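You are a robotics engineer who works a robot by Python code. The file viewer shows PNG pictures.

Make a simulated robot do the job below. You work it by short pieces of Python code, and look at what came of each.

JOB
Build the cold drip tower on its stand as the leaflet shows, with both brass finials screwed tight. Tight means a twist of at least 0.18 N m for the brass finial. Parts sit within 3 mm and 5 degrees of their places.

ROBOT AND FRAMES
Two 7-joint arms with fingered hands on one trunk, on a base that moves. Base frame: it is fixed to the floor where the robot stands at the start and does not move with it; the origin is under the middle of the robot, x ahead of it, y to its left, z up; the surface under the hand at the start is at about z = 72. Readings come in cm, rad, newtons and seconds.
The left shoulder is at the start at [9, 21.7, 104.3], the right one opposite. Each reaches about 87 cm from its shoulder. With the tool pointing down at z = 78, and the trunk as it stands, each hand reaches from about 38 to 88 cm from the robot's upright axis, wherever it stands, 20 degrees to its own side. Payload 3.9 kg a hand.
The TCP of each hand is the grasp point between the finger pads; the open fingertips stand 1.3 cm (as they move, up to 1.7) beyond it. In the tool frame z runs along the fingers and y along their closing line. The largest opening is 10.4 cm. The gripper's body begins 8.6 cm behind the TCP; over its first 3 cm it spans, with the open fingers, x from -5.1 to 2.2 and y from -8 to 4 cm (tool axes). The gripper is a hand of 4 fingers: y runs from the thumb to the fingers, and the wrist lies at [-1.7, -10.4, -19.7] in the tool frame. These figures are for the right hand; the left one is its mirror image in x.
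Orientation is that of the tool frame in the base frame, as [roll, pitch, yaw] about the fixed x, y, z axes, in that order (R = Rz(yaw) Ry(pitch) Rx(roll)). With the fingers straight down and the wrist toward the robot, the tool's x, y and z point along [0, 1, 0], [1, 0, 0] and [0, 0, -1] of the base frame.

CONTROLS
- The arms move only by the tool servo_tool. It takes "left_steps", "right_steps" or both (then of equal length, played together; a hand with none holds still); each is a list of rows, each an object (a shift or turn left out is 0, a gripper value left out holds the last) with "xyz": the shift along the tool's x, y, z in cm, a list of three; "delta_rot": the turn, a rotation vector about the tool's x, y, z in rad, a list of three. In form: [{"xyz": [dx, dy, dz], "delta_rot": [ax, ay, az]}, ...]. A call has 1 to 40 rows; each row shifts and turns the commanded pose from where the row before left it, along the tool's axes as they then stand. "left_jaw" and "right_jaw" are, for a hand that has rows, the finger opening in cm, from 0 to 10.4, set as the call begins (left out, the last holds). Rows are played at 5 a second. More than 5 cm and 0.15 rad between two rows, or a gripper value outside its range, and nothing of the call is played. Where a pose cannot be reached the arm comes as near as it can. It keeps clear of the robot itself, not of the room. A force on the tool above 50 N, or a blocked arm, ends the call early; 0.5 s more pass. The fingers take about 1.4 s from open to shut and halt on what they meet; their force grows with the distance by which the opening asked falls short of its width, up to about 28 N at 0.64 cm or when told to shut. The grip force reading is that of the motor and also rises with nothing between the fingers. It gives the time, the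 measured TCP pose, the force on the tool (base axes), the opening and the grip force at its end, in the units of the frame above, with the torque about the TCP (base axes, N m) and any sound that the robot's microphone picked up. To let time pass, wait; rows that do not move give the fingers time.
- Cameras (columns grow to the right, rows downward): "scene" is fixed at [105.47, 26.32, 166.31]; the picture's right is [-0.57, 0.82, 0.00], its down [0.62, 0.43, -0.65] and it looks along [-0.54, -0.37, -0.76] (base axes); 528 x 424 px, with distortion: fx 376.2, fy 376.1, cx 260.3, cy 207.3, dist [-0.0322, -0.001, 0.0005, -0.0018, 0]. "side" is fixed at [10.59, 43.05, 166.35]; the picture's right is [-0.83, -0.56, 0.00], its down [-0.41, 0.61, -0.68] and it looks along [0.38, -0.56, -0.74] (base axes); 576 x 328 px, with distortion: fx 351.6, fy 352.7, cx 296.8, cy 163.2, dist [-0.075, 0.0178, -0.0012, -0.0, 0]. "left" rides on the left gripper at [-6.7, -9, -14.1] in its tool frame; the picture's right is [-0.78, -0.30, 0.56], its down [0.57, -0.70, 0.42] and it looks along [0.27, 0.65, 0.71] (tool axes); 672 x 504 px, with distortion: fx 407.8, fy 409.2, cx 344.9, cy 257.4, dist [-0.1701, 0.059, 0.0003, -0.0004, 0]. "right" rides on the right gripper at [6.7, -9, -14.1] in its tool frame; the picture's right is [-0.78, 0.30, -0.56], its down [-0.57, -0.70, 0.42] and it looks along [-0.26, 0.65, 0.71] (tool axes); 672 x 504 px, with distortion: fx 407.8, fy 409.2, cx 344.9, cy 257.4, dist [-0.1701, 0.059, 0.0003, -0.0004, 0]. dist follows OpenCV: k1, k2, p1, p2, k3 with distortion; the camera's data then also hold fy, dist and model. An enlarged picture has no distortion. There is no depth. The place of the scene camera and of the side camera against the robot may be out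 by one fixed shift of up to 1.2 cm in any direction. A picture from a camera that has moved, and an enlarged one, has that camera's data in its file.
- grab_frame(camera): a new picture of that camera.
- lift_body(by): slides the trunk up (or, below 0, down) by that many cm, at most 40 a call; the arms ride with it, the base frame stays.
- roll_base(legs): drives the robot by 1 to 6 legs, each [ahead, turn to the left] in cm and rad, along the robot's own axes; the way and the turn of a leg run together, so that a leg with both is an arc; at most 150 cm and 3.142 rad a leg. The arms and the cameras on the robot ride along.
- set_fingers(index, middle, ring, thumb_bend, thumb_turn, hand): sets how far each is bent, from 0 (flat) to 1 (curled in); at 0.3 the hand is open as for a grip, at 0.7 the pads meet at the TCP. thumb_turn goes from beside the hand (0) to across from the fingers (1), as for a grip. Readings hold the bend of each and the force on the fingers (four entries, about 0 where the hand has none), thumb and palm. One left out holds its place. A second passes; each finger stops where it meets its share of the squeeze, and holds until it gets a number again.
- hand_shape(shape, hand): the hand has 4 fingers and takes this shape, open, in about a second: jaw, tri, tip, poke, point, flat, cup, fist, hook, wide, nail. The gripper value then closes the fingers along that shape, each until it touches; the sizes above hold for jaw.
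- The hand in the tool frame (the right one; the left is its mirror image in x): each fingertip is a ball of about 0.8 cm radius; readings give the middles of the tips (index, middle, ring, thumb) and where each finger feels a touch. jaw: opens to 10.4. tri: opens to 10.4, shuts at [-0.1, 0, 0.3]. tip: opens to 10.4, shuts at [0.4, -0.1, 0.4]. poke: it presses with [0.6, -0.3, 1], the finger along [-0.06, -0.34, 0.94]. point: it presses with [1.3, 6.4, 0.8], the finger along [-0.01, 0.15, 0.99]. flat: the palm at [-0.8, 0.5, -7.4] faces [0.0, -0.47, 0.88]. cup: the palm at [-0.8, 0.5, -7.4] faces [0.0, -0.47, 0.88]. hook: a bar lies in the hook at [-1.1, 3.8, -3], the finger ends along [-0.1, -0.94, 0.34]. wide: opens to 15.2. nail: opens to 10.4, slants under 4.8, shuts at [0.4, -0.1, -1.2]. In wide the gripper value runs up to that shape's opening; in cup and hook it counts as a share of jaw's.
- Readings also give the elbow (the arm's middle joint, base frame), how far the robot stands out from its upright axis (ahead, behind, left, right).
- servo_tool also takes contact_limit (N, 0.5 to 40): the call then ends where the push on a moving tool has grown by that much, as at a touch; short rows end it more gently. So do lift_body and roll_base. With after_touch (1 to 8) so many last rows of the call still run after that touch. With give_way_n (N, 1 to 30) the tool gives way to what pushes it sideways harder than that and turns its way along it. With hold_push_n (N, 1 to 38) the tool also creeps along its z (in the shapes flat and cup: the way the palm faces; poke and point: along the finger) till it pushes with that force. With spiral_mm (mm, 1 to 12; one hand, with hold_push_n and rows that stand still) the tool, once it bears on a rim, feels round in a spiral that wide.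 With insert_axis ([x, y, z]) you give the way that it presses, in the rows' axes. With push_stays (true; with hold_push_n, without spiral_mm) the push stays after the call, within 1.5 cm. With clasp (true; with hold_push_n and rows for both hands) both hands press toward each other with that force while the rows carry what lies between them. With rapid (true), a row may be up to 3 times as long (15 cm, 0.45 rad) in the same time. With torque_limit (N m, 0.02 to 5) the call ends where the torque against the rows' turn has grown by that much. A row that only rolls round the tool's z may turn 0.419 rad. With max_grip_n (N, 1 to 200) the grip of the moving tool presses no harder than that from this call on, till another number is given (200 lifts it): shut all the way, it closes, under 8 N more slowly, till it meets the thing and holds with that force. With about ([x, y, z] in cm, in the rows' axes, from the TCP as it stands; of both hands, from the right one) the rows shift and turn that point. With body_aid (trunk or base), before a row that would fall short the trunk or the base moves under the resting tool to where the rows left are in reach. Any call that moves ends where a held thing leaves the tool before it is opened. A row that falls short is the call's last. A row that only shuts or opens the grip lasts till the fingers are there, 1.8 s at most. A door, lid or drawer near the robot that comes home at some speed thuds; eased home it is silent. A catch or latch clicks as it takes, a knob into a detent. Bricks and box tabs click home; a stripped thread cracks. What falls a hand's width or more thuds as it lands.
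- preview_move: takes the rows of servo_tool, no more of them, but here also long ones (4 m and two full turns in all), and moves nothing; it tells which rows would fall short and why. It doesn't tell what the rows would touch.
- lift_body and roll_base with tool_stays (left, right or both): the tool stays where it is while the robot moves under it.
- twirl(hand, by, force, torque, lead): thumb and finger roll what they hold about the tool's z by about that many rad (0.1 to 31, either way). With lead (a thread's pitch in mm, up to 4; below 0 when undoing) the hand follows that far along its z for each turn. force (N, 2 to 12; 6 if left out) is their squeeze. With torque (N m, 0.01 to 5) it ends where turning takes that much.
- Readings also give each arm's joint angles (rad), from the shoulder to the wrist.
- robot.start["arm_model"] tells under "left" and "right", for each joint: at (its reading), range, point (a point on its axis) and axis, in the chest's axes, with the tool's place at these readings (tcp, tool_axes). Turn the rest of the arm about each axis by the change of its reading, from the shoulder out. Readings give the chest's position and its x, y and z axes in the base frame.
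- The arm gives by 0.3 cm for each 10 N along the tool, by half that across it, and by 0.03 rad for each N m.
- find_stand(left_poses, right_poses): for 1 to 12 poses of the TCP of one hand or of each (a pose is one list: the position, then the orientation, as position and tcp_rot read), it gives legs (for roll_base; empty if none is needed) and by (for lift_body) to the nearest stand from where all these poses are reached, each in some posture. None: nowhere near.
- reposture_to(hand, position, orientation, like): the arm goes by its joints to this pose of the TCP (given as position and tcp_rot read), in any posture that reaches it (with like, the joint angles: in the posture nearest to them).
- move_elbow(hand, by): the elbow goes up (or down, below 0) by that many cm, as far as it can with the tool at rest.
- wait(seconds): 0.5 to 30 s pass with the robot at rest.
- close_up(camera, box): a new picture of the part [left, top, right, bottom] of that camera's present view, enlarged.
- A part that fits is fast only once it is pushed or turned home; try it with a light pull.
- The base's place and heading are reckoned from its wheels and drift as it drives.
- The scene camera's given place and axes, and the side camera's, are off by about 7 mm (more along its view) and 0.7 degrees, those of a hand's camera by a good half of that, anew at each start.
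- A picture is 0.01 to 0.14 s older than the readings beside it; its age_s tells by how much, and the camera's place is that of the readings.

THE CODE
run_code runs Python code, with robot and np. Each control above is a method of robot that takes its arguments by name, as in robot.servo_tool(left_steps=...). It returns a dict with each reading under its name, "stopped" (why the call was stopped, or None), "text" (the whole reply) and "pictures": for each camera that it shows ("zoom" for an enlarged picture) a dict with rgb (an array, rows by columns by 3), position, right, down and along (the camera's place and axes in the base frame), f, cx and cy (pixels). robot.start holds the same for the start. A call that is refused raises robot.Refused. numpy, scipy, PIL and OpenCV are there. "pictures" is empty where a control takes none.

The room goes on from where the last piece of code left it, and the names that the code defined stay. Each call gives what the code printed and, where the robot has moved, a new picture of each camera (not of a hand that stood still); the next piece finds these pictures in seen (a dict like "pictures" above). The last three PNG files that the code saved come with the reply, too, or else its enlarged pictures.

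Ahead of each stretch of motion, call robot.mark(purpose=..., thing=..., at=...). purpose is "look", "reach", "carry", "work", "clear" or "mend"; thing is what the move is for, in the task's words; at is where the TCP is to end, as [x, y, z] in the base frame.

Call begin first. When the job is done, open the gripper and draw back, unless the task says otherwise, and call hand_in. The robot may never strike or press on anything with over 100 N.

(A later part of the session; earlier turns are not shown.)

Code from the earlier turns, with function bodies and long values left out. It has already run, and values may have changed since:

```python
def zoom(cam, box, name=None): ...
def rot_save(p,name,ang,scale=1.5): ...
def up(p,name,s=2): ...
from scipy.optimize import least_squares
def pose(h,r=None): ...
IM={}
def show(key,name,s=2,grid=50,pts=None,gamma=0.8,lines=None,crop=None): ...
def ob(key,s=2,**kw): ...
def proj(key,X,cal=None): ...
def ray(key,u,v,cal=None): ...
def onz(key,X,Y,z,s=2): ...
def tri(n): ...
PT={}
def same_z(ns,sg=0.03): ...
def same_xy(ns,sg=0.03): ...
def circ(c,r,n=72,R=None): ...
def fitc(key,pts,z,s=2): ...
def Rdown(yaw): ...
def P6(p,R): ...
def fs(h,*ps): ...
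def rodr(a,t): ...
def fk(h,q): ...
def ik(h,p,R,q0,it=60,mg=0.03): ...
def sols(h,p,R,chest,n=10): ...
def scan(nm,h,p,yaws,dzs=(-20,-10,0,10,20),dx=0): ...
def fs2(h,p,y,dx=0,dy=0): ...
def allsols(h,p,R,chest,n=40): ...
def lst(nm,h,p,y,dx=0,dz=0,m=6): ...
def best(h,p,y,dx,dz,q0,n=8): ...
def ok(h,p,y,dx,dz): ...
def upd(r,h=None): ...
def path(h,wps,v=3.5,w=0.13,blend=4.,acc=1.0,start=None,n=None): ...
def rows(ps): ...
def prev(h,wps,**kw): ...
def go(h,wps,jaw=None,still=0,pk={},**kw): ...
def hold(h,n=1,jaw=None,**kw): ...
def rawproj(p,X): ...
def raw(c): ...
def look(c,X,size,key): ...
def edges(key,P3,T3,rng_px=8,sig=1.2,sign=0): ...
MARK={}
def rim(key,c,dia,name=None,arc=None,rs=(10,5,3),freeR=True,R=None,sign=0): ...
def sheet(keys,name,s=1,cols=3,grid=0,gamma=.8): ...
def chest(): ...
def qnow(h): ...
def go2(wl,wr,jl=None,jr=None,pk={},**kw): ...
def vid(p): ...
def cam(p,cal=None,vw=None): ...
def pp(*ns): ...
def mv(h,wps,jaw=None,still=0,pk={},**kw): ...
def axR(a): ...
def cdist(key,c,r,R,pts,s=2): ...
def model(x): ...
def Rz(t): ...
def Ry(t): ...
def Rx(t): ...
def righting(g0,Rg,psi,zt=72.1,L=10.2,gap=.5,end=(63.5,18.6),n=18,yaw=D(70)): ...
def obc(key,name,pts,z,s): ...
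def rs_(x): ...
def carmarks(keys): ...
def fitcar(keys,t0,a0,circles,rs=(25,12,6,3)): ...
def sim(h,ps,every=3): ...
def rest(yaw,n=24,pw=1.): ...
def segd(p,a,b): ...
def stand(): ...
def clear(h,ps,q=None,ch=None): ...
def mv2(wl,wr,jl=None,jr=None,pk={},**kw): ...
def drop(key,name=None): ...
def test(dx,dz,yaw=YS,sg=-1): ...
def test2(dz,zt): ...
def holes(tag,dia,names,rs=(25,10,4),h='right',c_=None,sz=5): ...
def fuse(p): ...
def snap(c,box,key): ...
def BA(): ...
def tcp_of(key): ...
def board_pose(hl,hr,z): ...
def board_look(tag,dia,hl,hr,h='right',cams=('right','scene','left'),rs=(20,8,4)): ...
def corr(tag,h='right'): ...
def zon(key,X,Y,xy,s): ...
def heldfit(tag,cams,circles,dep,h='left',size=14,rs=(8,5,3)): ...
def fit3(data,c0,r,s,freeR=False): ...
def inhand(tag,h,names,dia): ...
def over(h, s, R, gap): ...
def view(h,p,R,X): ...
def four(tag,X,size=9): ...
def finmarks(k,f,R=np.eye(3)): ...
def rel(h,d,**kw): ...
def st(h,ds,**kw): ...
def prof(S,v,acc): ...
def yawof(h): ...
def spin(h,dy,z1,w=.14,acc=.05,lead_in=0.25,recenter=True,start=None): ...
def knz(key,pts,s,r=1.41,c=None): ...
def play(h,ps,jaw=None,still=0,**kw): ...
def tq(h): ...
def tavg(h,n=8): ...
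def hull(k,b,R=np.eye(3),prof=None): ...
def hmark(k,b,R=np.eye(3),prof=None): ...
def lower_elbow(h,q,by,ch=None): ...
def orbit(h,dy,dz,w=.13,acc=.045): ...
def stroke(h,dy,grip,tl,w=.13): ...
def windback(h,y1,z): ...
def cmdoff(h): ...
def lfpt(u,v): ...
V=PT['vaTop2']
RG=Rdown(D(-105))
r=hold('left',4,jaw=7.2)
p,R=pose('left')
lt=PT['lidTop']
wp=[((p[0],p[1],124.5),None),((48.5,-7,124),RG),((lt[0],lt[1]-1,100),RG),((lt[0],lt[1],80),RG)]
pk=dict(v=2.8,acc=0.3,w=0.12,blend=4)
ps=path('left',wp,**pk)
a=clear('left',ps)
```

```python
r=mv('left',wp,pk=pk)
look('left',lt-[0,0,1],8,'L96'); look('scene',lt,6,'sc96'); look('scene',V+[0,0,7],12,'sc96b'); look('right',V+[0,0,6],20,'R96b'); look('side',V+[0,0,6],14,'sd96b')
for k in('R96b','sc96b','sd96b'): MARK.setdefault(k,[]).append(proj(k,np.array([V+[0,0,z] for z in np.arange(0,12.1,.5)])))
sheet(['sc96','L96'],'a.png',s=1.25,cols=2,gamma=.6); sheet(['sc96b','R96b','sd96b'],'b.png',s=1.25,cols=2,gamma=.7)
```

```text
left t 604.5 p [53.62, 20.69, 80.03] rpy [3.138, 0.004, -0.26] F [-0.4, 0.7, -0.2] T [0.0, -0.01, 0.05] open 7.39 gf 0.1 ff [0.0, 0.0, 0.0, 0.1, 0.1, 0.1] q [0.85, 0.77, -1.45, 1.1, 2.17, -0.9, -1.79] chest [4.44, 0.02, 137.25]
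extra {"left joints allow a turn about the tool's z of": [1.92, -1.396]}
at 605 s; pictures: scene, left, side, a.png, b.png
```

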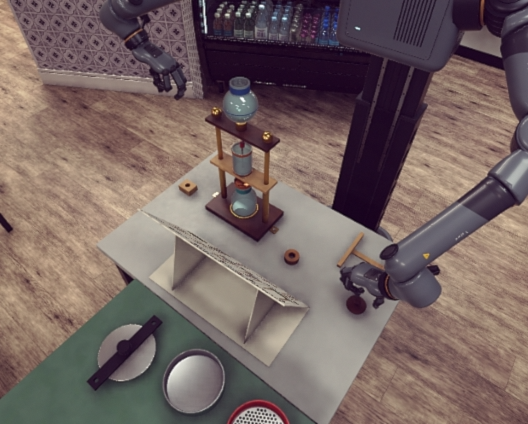

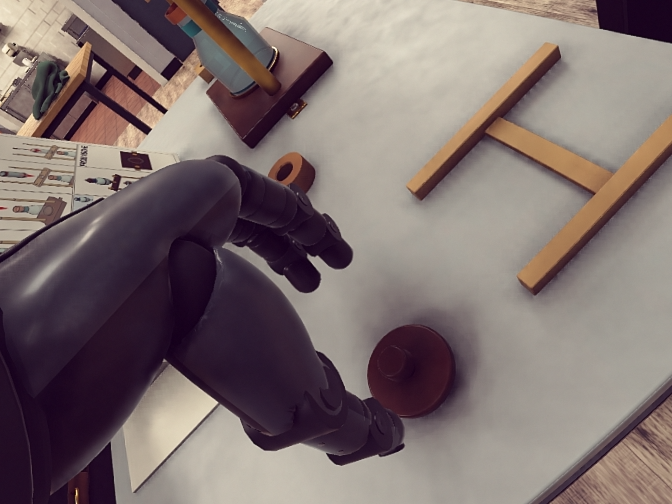

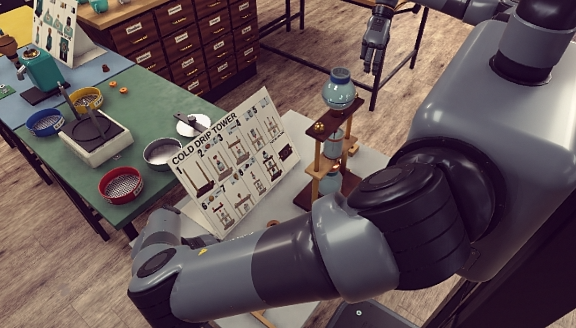

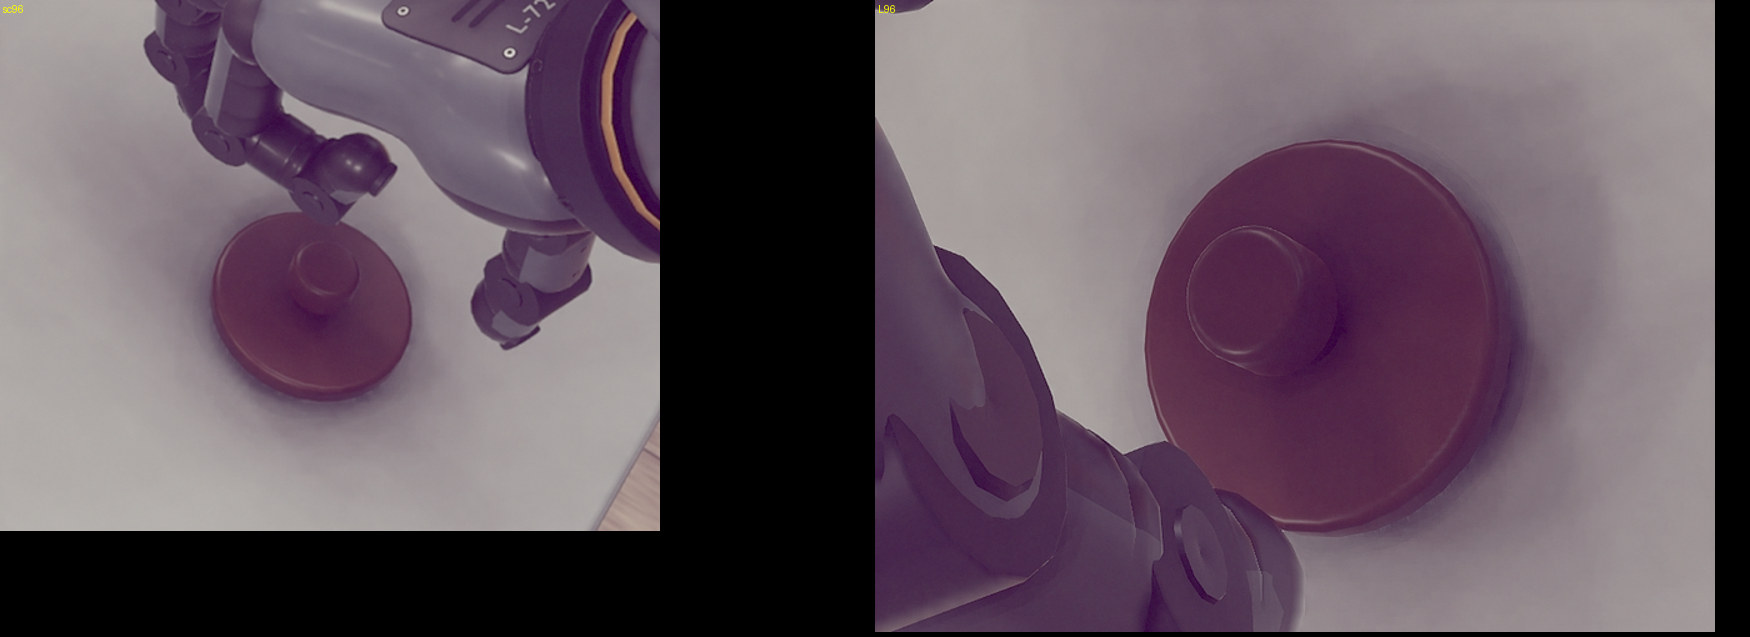

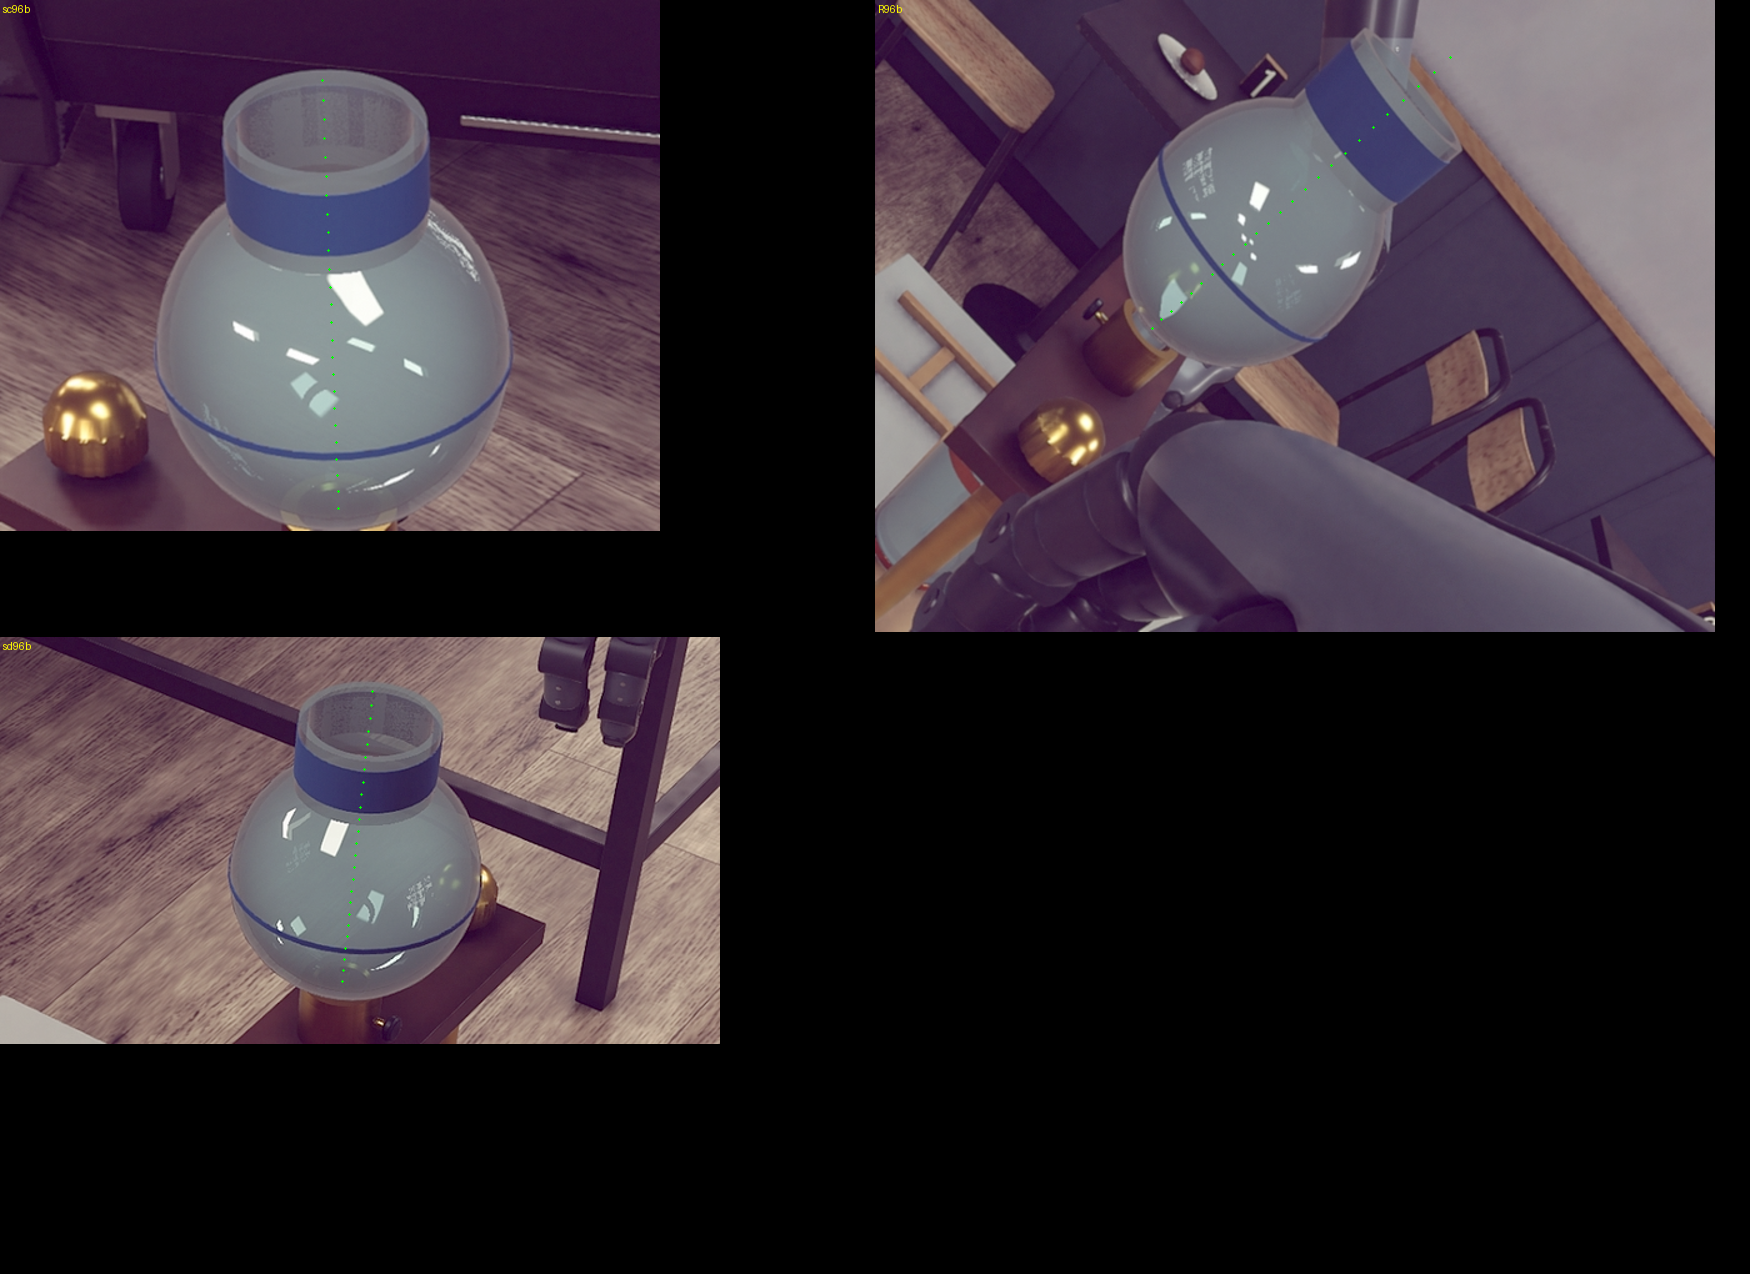

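```python
Lp=lambda pts:[(x-875,y) for x,y in pts]
disc={'L96':Lp([(1146,350),(1160,262),(1200,192),(1260,153),(1330,140),(1400,158),(1465,225),(1494,320),(1477,420),(1422,491),(1330,526)]),
'sc95':[(222,270),(250,212),(310,192),(380,220),(420,295),(395,353),(335,370),(260,341)],
'sd95':Lp([(1152,230),(1260,129),(1335,200),(1305,273),(1235,300),(1190,156)])}
dc=fit3(disc,[53.62,20.6,73.4],2.65,1.25,freeR=True)
kn={'L96':Lp([(1187,300),(1203,250),(1250,226),(1290,248),(1304,295),(1281,343),(1240,358),(1205,343)]),'sc95':[(303,248),(335,221),(367,252),(338,276)],'sd95':Lp([(1204,188),(1236,159),(1264,183),(1232,210)])}
kc=fit3(kn,[53.62,20.6,75.3],.85,1.25,freeR=True)
S=least_squares(lambda x:cdist('L96',np.r_[kc[:2],x[0]],.88,np.eye(3),Lp([(1337,310),(1320,360),(1280,377),(1315,252)]),1.25),[74.3]); print('knob lower edge',S.x,S.fun)
S=least_squares(lambda x:cdist('L96',np.r_[dc[:2],x[0]],2.65,np.eye(3),Lp([(1510,330),(1495,420),(1440,498),(1380,527)]),1.25),[73.]); print('disc lower edge',S.x,S.fun)
p,R=tcp_of('L96'); print(p,'knob top in tool',R.T@(kc-p))
mo={'sc96b':[(223,128),(255,84),(325,70),(395,84),(428,125),(400,165),(327,181),(250,165)],'sd96b':[(298,718-637.5),(325,690-637.5),(370,682-637.5),(420,695-637.5),(442,725-637.5),(420,754-637.5),(370,762-637.5),(318,748-637.5)],'R96b':Lp([(1364,30),(1462,150)])}
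M=fit3(mo,[44.2,-23.87,119.2],2.44,1.25); print(M)
```

```text
[53.703 20.663 73.394  0.003] [ 1.2 -0.6 -3.9 -1.   1.4  2.2  4.1  0.5 -4.1 -4.3  0.6 -1.5 -0.4 -1.6 -0.5  1.   2.   3.8  1.5  1.6  0.4 -0.9 -2.2  1.9  2.4]
[53.712 20.647 75.248  0.003] [-0.3 -0.6  0.3  1.7 -0.8 -2.2 -0.8 -0.2 -0.4 -1.1  0.4  3.6  1.9  1.4 -2.   2.5]
knob lower edge [74.217] [ 2.63  -2.002 -0.993 -0.685]
disc lower edge [72.722] [ 2.361 -0.039 -2.413  0.316]
[53.636 20.665 80.064] knob top in tool [ 0.093 -0.018  4.815]
[ 44.211 -23.865 119.313   0.   ] [ 1.8 -0.4  0.6  0.7  0.8 -1.2  0.3  0.2  1.2  0.9 -0.3 -0.4  1.3  1.1  1.6  1.1  0.5  1.1]
[ 44.211 -23.865 119.313]
at 605 s; pictures: none, as the robot has not moved
```

```python
p,R=pose('left'); r=rel('left',R@np.array([0.0,0.04,4.95]),jaw=3.8,pk=dict(v=1.0,acc=.3),contact_limit=2.5)
if not r['stopped']:
    r=hold('left',7,jaw=0,max_grip_n=8)
look('left',kc-[0,0,1],8,'L97'); look('scene',kc,6,'sc97')
for k in('L97','sc97'): MARK[k]=[proj(k,circ(dc,2.65,48)),proj(k,circ(kc,.85,24))]
sheet(['sc97','L97'],'a.png',s=1.25,cols=2,gamma=.6)
```

```text
left t 607.2 p [53.56, 20.68, 75.19] rpy [3.138, 0.004, -0.26] F [0.6, 0.5, 0.4] T [0.01, 0.0, 0.03] open 3.67 gf 0.1 ff [0.0, 0.1, 0.0, 0.0, 0.0, 0.0] q [0.79, 0.56, -1.36, 0.76, 2.15, -0.98, -1.94] chest [4.43, 0.03, 137.25]
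extra {"left joints allow a turn about the tool's z of": [0.175, -1.396]}
left t 609.7 p [53.58, 20.69, 75.2] rpy [3.138, 0.003, -0.26] F [-0.1, -0.4, -0.1] T [-0.03, 0.01, 0.0] open 1.04 gf 7.9 ff [3.9, 3.6, 0.1, 0.0, 7.2, 0.0] q [0.79, 0.56, -1.36, 0.76, 2.15, -0.98, -1.94] chest [4.43, 0.02, 137.25]
extra {'left_mean force': [-0.06, -0.09, 0.18], 'left_touch': [[-0.45, 0.82, 0.42], [0.79, 0.75, 0.36], None, [0.02, -0.7, 0.33]], 'right_mean force': [0.22, 0.09, 0.01], "left joints allow a turn about the tool's z of": [0.175, -1.396]}
at 610 s; pictures: scene, left, side, a.png
```

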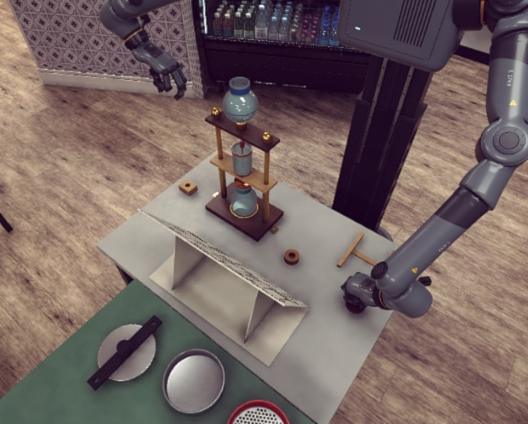

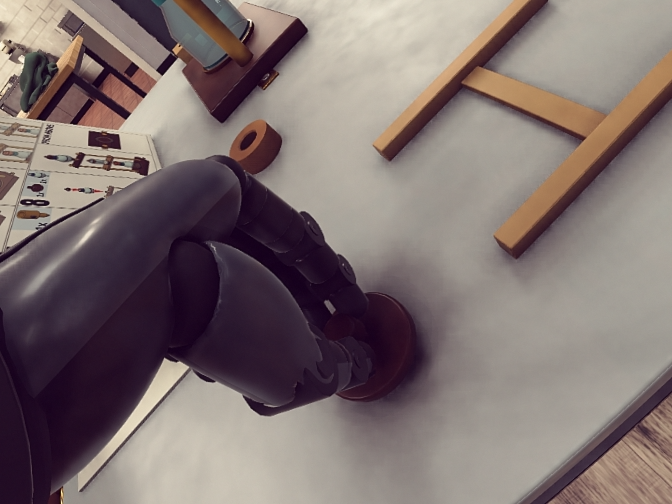

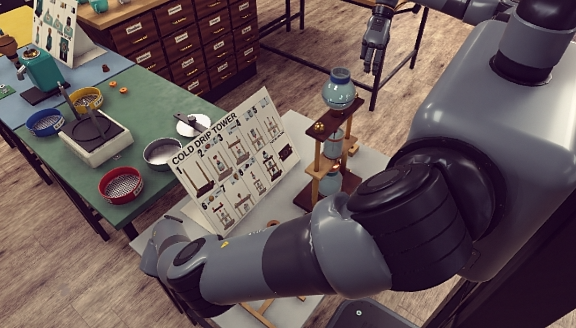

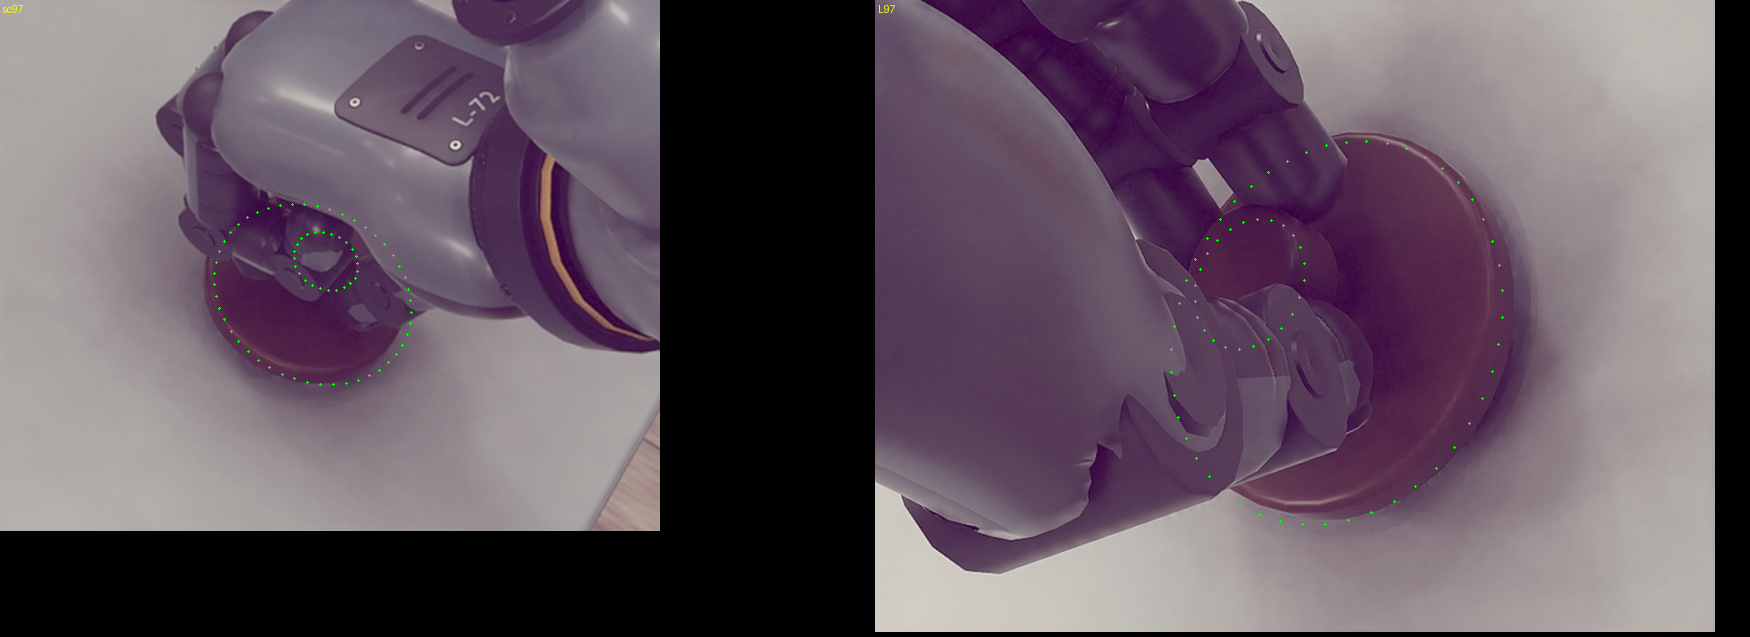

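```python
LO=np.array([0.1,0.2,0]); pl=np.r_[M[:2],124.3]-RG@LO
robot.mark(purpose='carry',thing='dark lid',at=[44.2,-23.7,121.7])
p,R=pose('left')
wp=[((p[0],p[1],98),RG),((49.5,-4,127),RG),((pl[0]+.5,pl[1]+2.5,127),RG),(pl,RG)]
pk=dict(v=2.9,acc=0.35,w=0.12,blend=6); ps=path('left',wp,**pk); a=clear('left',ps); print(len(ps),np.round(a[::2,:3],1).tolist())
r=mv('left',wp,pk=pk)
X=M+[0,0,2]
look('left',pose('left')[0]-[0,0,2],10,'L98'); look('scene',X,10,'sc98'); look('side',X,10,'sd98'); look('right',X,10,'R98')
p,R=tcp_of('L98'); print(p+R@LO-M)
LP=[(1.8,2.65),(2.45,2.65),(3.2,2.1)]
for k in('L98','sc98','sd98','R98'):
    if k in IM: MARK[k]=[proj(k,circ(p+R@(LO+[0,0,z]),r_,48)) for z,r_ in LP]+[proj(k,circ(M,2.44,40))]
sheet(['sc98','L98','R98','sd98'],'a.png',s=1.25,cols=2,gamma=.6)
```

```text
min link-axis to post 35.2 max err 0.02 min|q6| 0.83 max q step 0.1 end q [ 1.84  0.44 -1.37  1.71  2.03 -0.83 -0.29] elbow [ 41.  20. 148.]
38 [[53.6, 20.7, 75.4], [53.6, 20.7, 76.9], [53.6, 20.7, 79.8], [53.6, 20.7, 84.1], [53.6, 20.7, 89.5], [53.5, 20.4, 95.1], [53.2, 18.6, 100.1], [52.7, 15.2, 104.5], [52.1, 11.5, 108.8], [51.5, 7.8, 113.1], [50.9, 4.2, 117.4], [50.2, 0.5, 121.7], [49.5, -3.4, 125.3], [48.3, -8.2, 126.9], [46.8, -13.6, 127.0], [45.4, -18.4, 127.0], [44.6, -21.6, 126.4], [44.3, -23.1, 124.9], [44.2, -23.6, 124.3]]
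left t 617.6 p [43.81, -23.87, 124.13] rpy [-3.14, 0.0, -0.26] F [0.0, 1.4, -0.2] T [-0.06, -0.03, -0.04] open 1.05 gf 7.4 ff [3.8, 4.0, 0.1, 0.0, 7.2, 0.0] q [1.87, 0.44, -1.4, 1.71, 2.06, -0.8, -0.29] chest [4.43, 0.01, 137.23]
extra {'left_touch': [[-0.46, 0.87, 0.4], [0.77, 0.82, 0.46], None, [-0.01, -0.68, 0.25]], "left joints allow a turn about the tool's z of": [1.222, -1.396]}
[-0.237 -0.298  4.822]
at 618 s; pictures: scene, left, side, a.png
```

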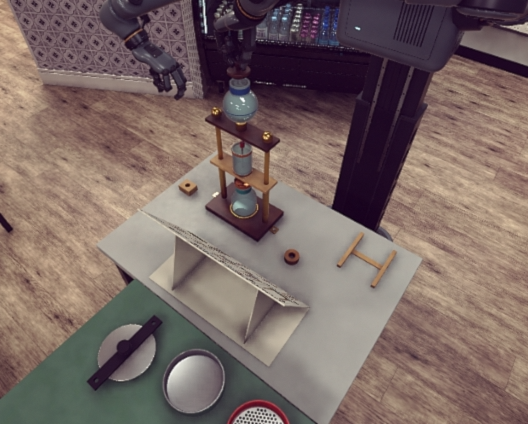

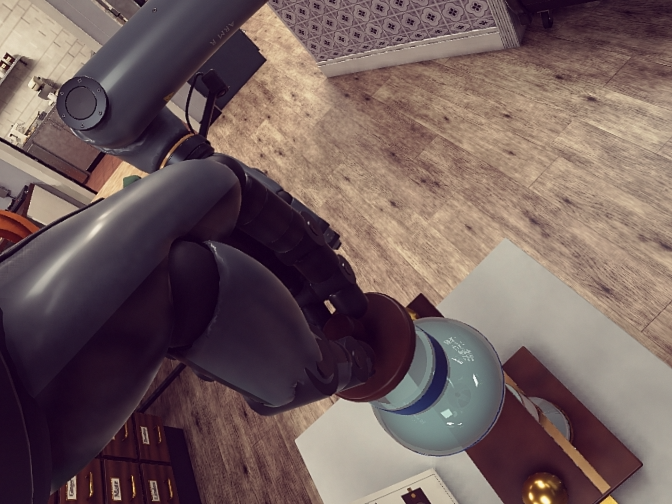

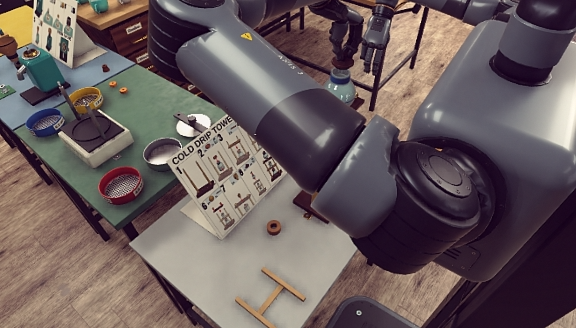

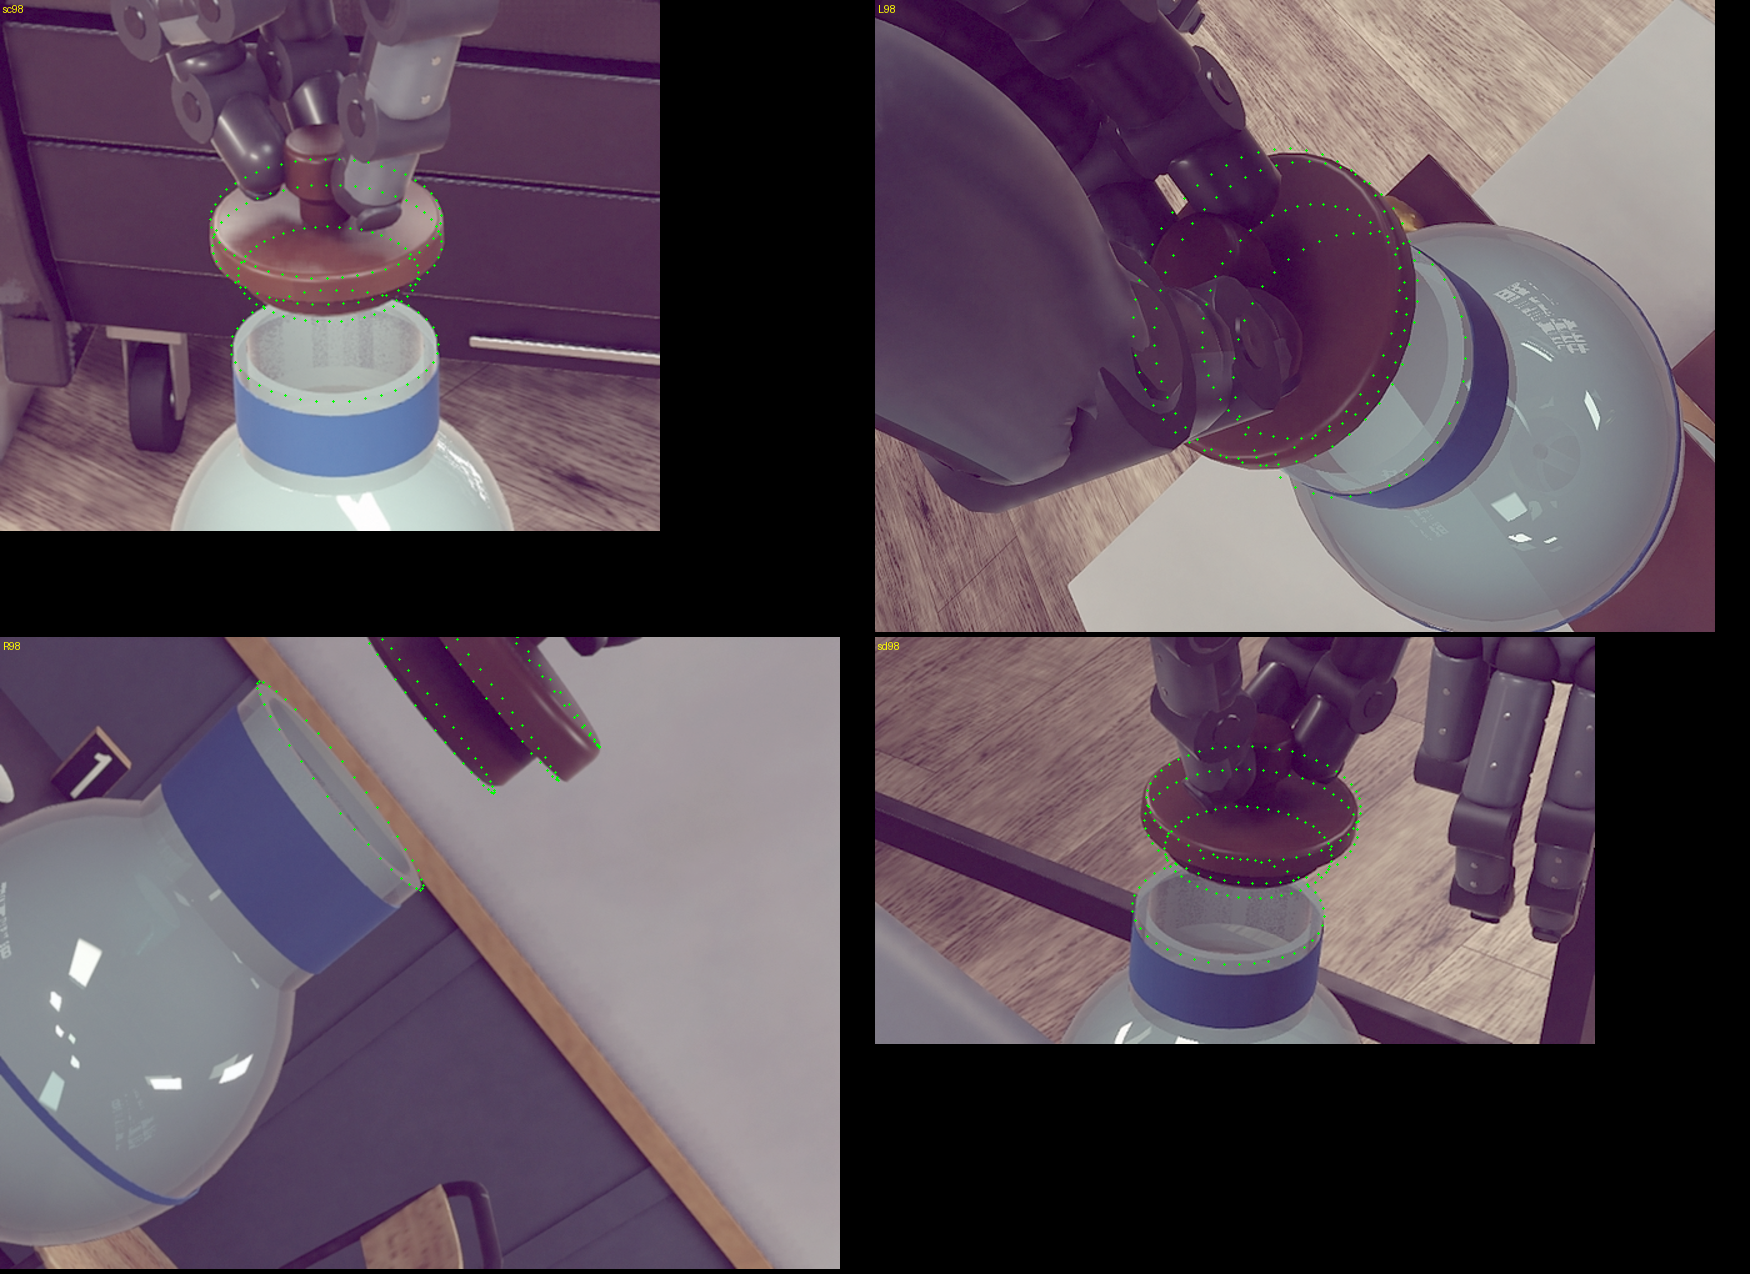

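```python
r=rel('left',(0.21,0.27,-1.25),pk=dict(v=.45,acc=.2),contact_limit=2)
X=M+[0,0,1]
look('scene',X,7,'sc99'); look('side',X,7,'sd99'); look('right',X,8,'R99')
for k in('sc99','sd99','R99'): MARK[k]=[proj(k,circ(M+[0,0,3.57-z],r_,48)) for z,r_ in LP[:2]]+[proj(k,circ(M,2.44,40))]
sheet(['sc99','sd99','R99'],'a.png',s=1.25,cols=2,gamma=.6)
```

```text
left t 618.9 p [44.2, -23.58, 122.71] rpy [-3.14, 0.0, -0.26] F [-0.2, 0.3, -0.8] T [-0.02, 0.02, 0.03] open 1.17 gf 8.3 ff [3.8, 3.9, 0.1, 0.0, 7.2, 0.0] q [1.85, 0.44, -1.42, 1.72, 2.04, -0.79, -0.3] chest [4.43, 0.01, 137.23]
extra {'left_touch': [[-0.29, 0.89, 0.36], [0.83, 0.73, 0.36], None, [0.01, -0.77, 0.32]], "left joints allow a turn about the tool's z of": [1.222, -0.524]}
at 619 s; pictures: scene, left, side, a.png
```

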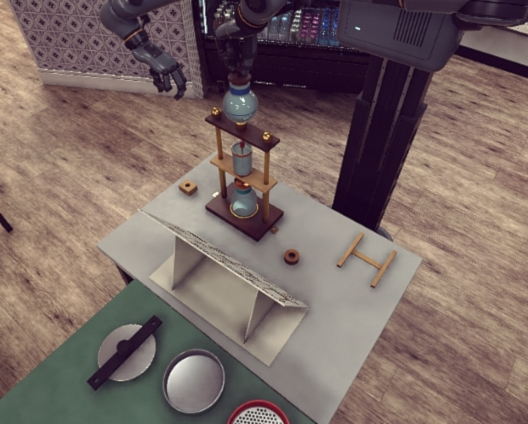

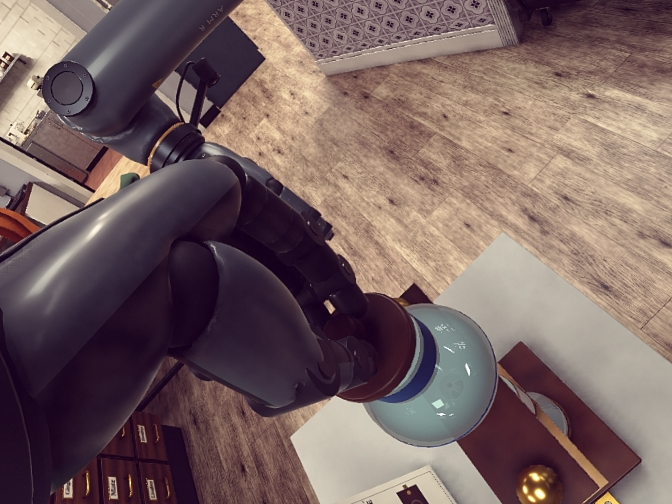

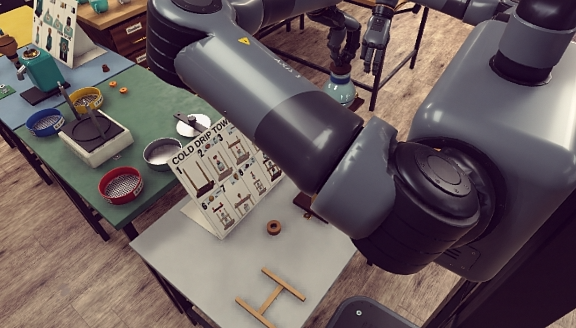

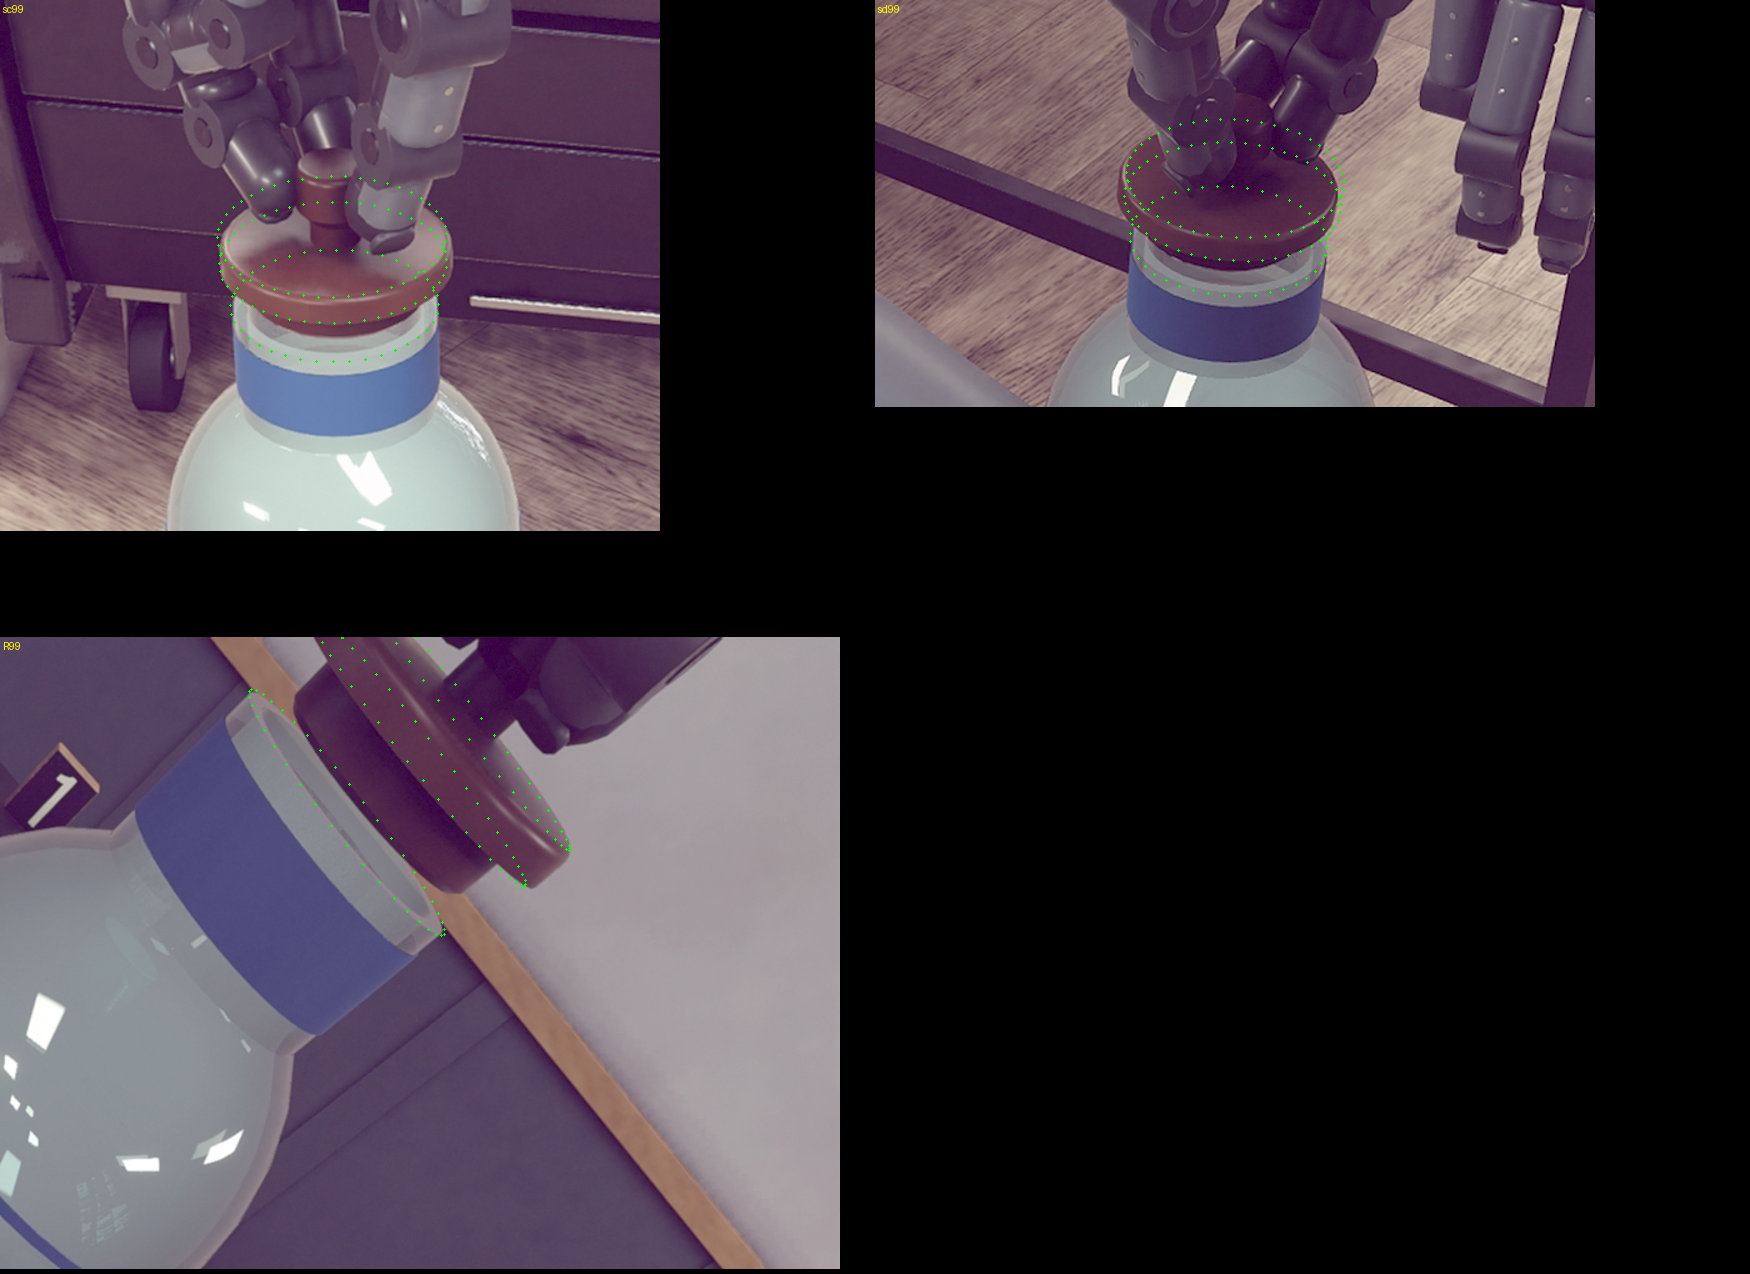

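```python
r=st('left',[(-.03,-.05,-.06),(-.03,-.05,-.1),(0,0,-.14),(0,0,-.15),(0,0,-.15),(0,0,-.15),(0,0,-.12),(0,0,-.1)]+[(0,0,-.07)]*7,contact_limit=2.5)
look('scene',X,7,'sc100'); look('side',X,7,'sd100'); look('right',X,8,'R100')
for k in('sc100','sd100','R100'): MARK[k]=[proj(k,circ(M+[0,0,2.45-z],r_,48)) for z,r_ in LP[:2]]
sheet(['sc100','sd100','R100'],'a.png',s=1.25,cols=2,gamma=.6)
```

```text
left t 622.5 p [44.01, -23.69, 121.63] rpy [-3.14, 0.0, -0.26] F [0.1, -0.6, 1.2] T [0.0, 0.0, 0.01] open 0.96 gf 8.2 ff [3.6, 4.0, 0.1, 0.0, 6.9, 0.0] q [1.85, 0.42, -1.44, 1.72, 2.03, -0.76, -0.3] chest [4.43, 0.0, 137.23]
STOPPED: stopped in row 15 (left hand): the force on the tool changed by as much as was asked; the commanded pose now lies on the row's line, as far along as the tool got
extra {'left_touch': [[-0.41, 0.94, 0.39], [0.8, 0.76, 0.42], None, [-0.01, -0.69, 0.32]], "left joints allow a turn about the tool's z of": [1.222, -0.349], 'stopped in row 15 (left hand)': "the force on the tool changed by as much as was asked; the commanded pose now lies on the row's line, as far along as the tool got"}
at 623 s; pictures: scene, left, side, a.png
```

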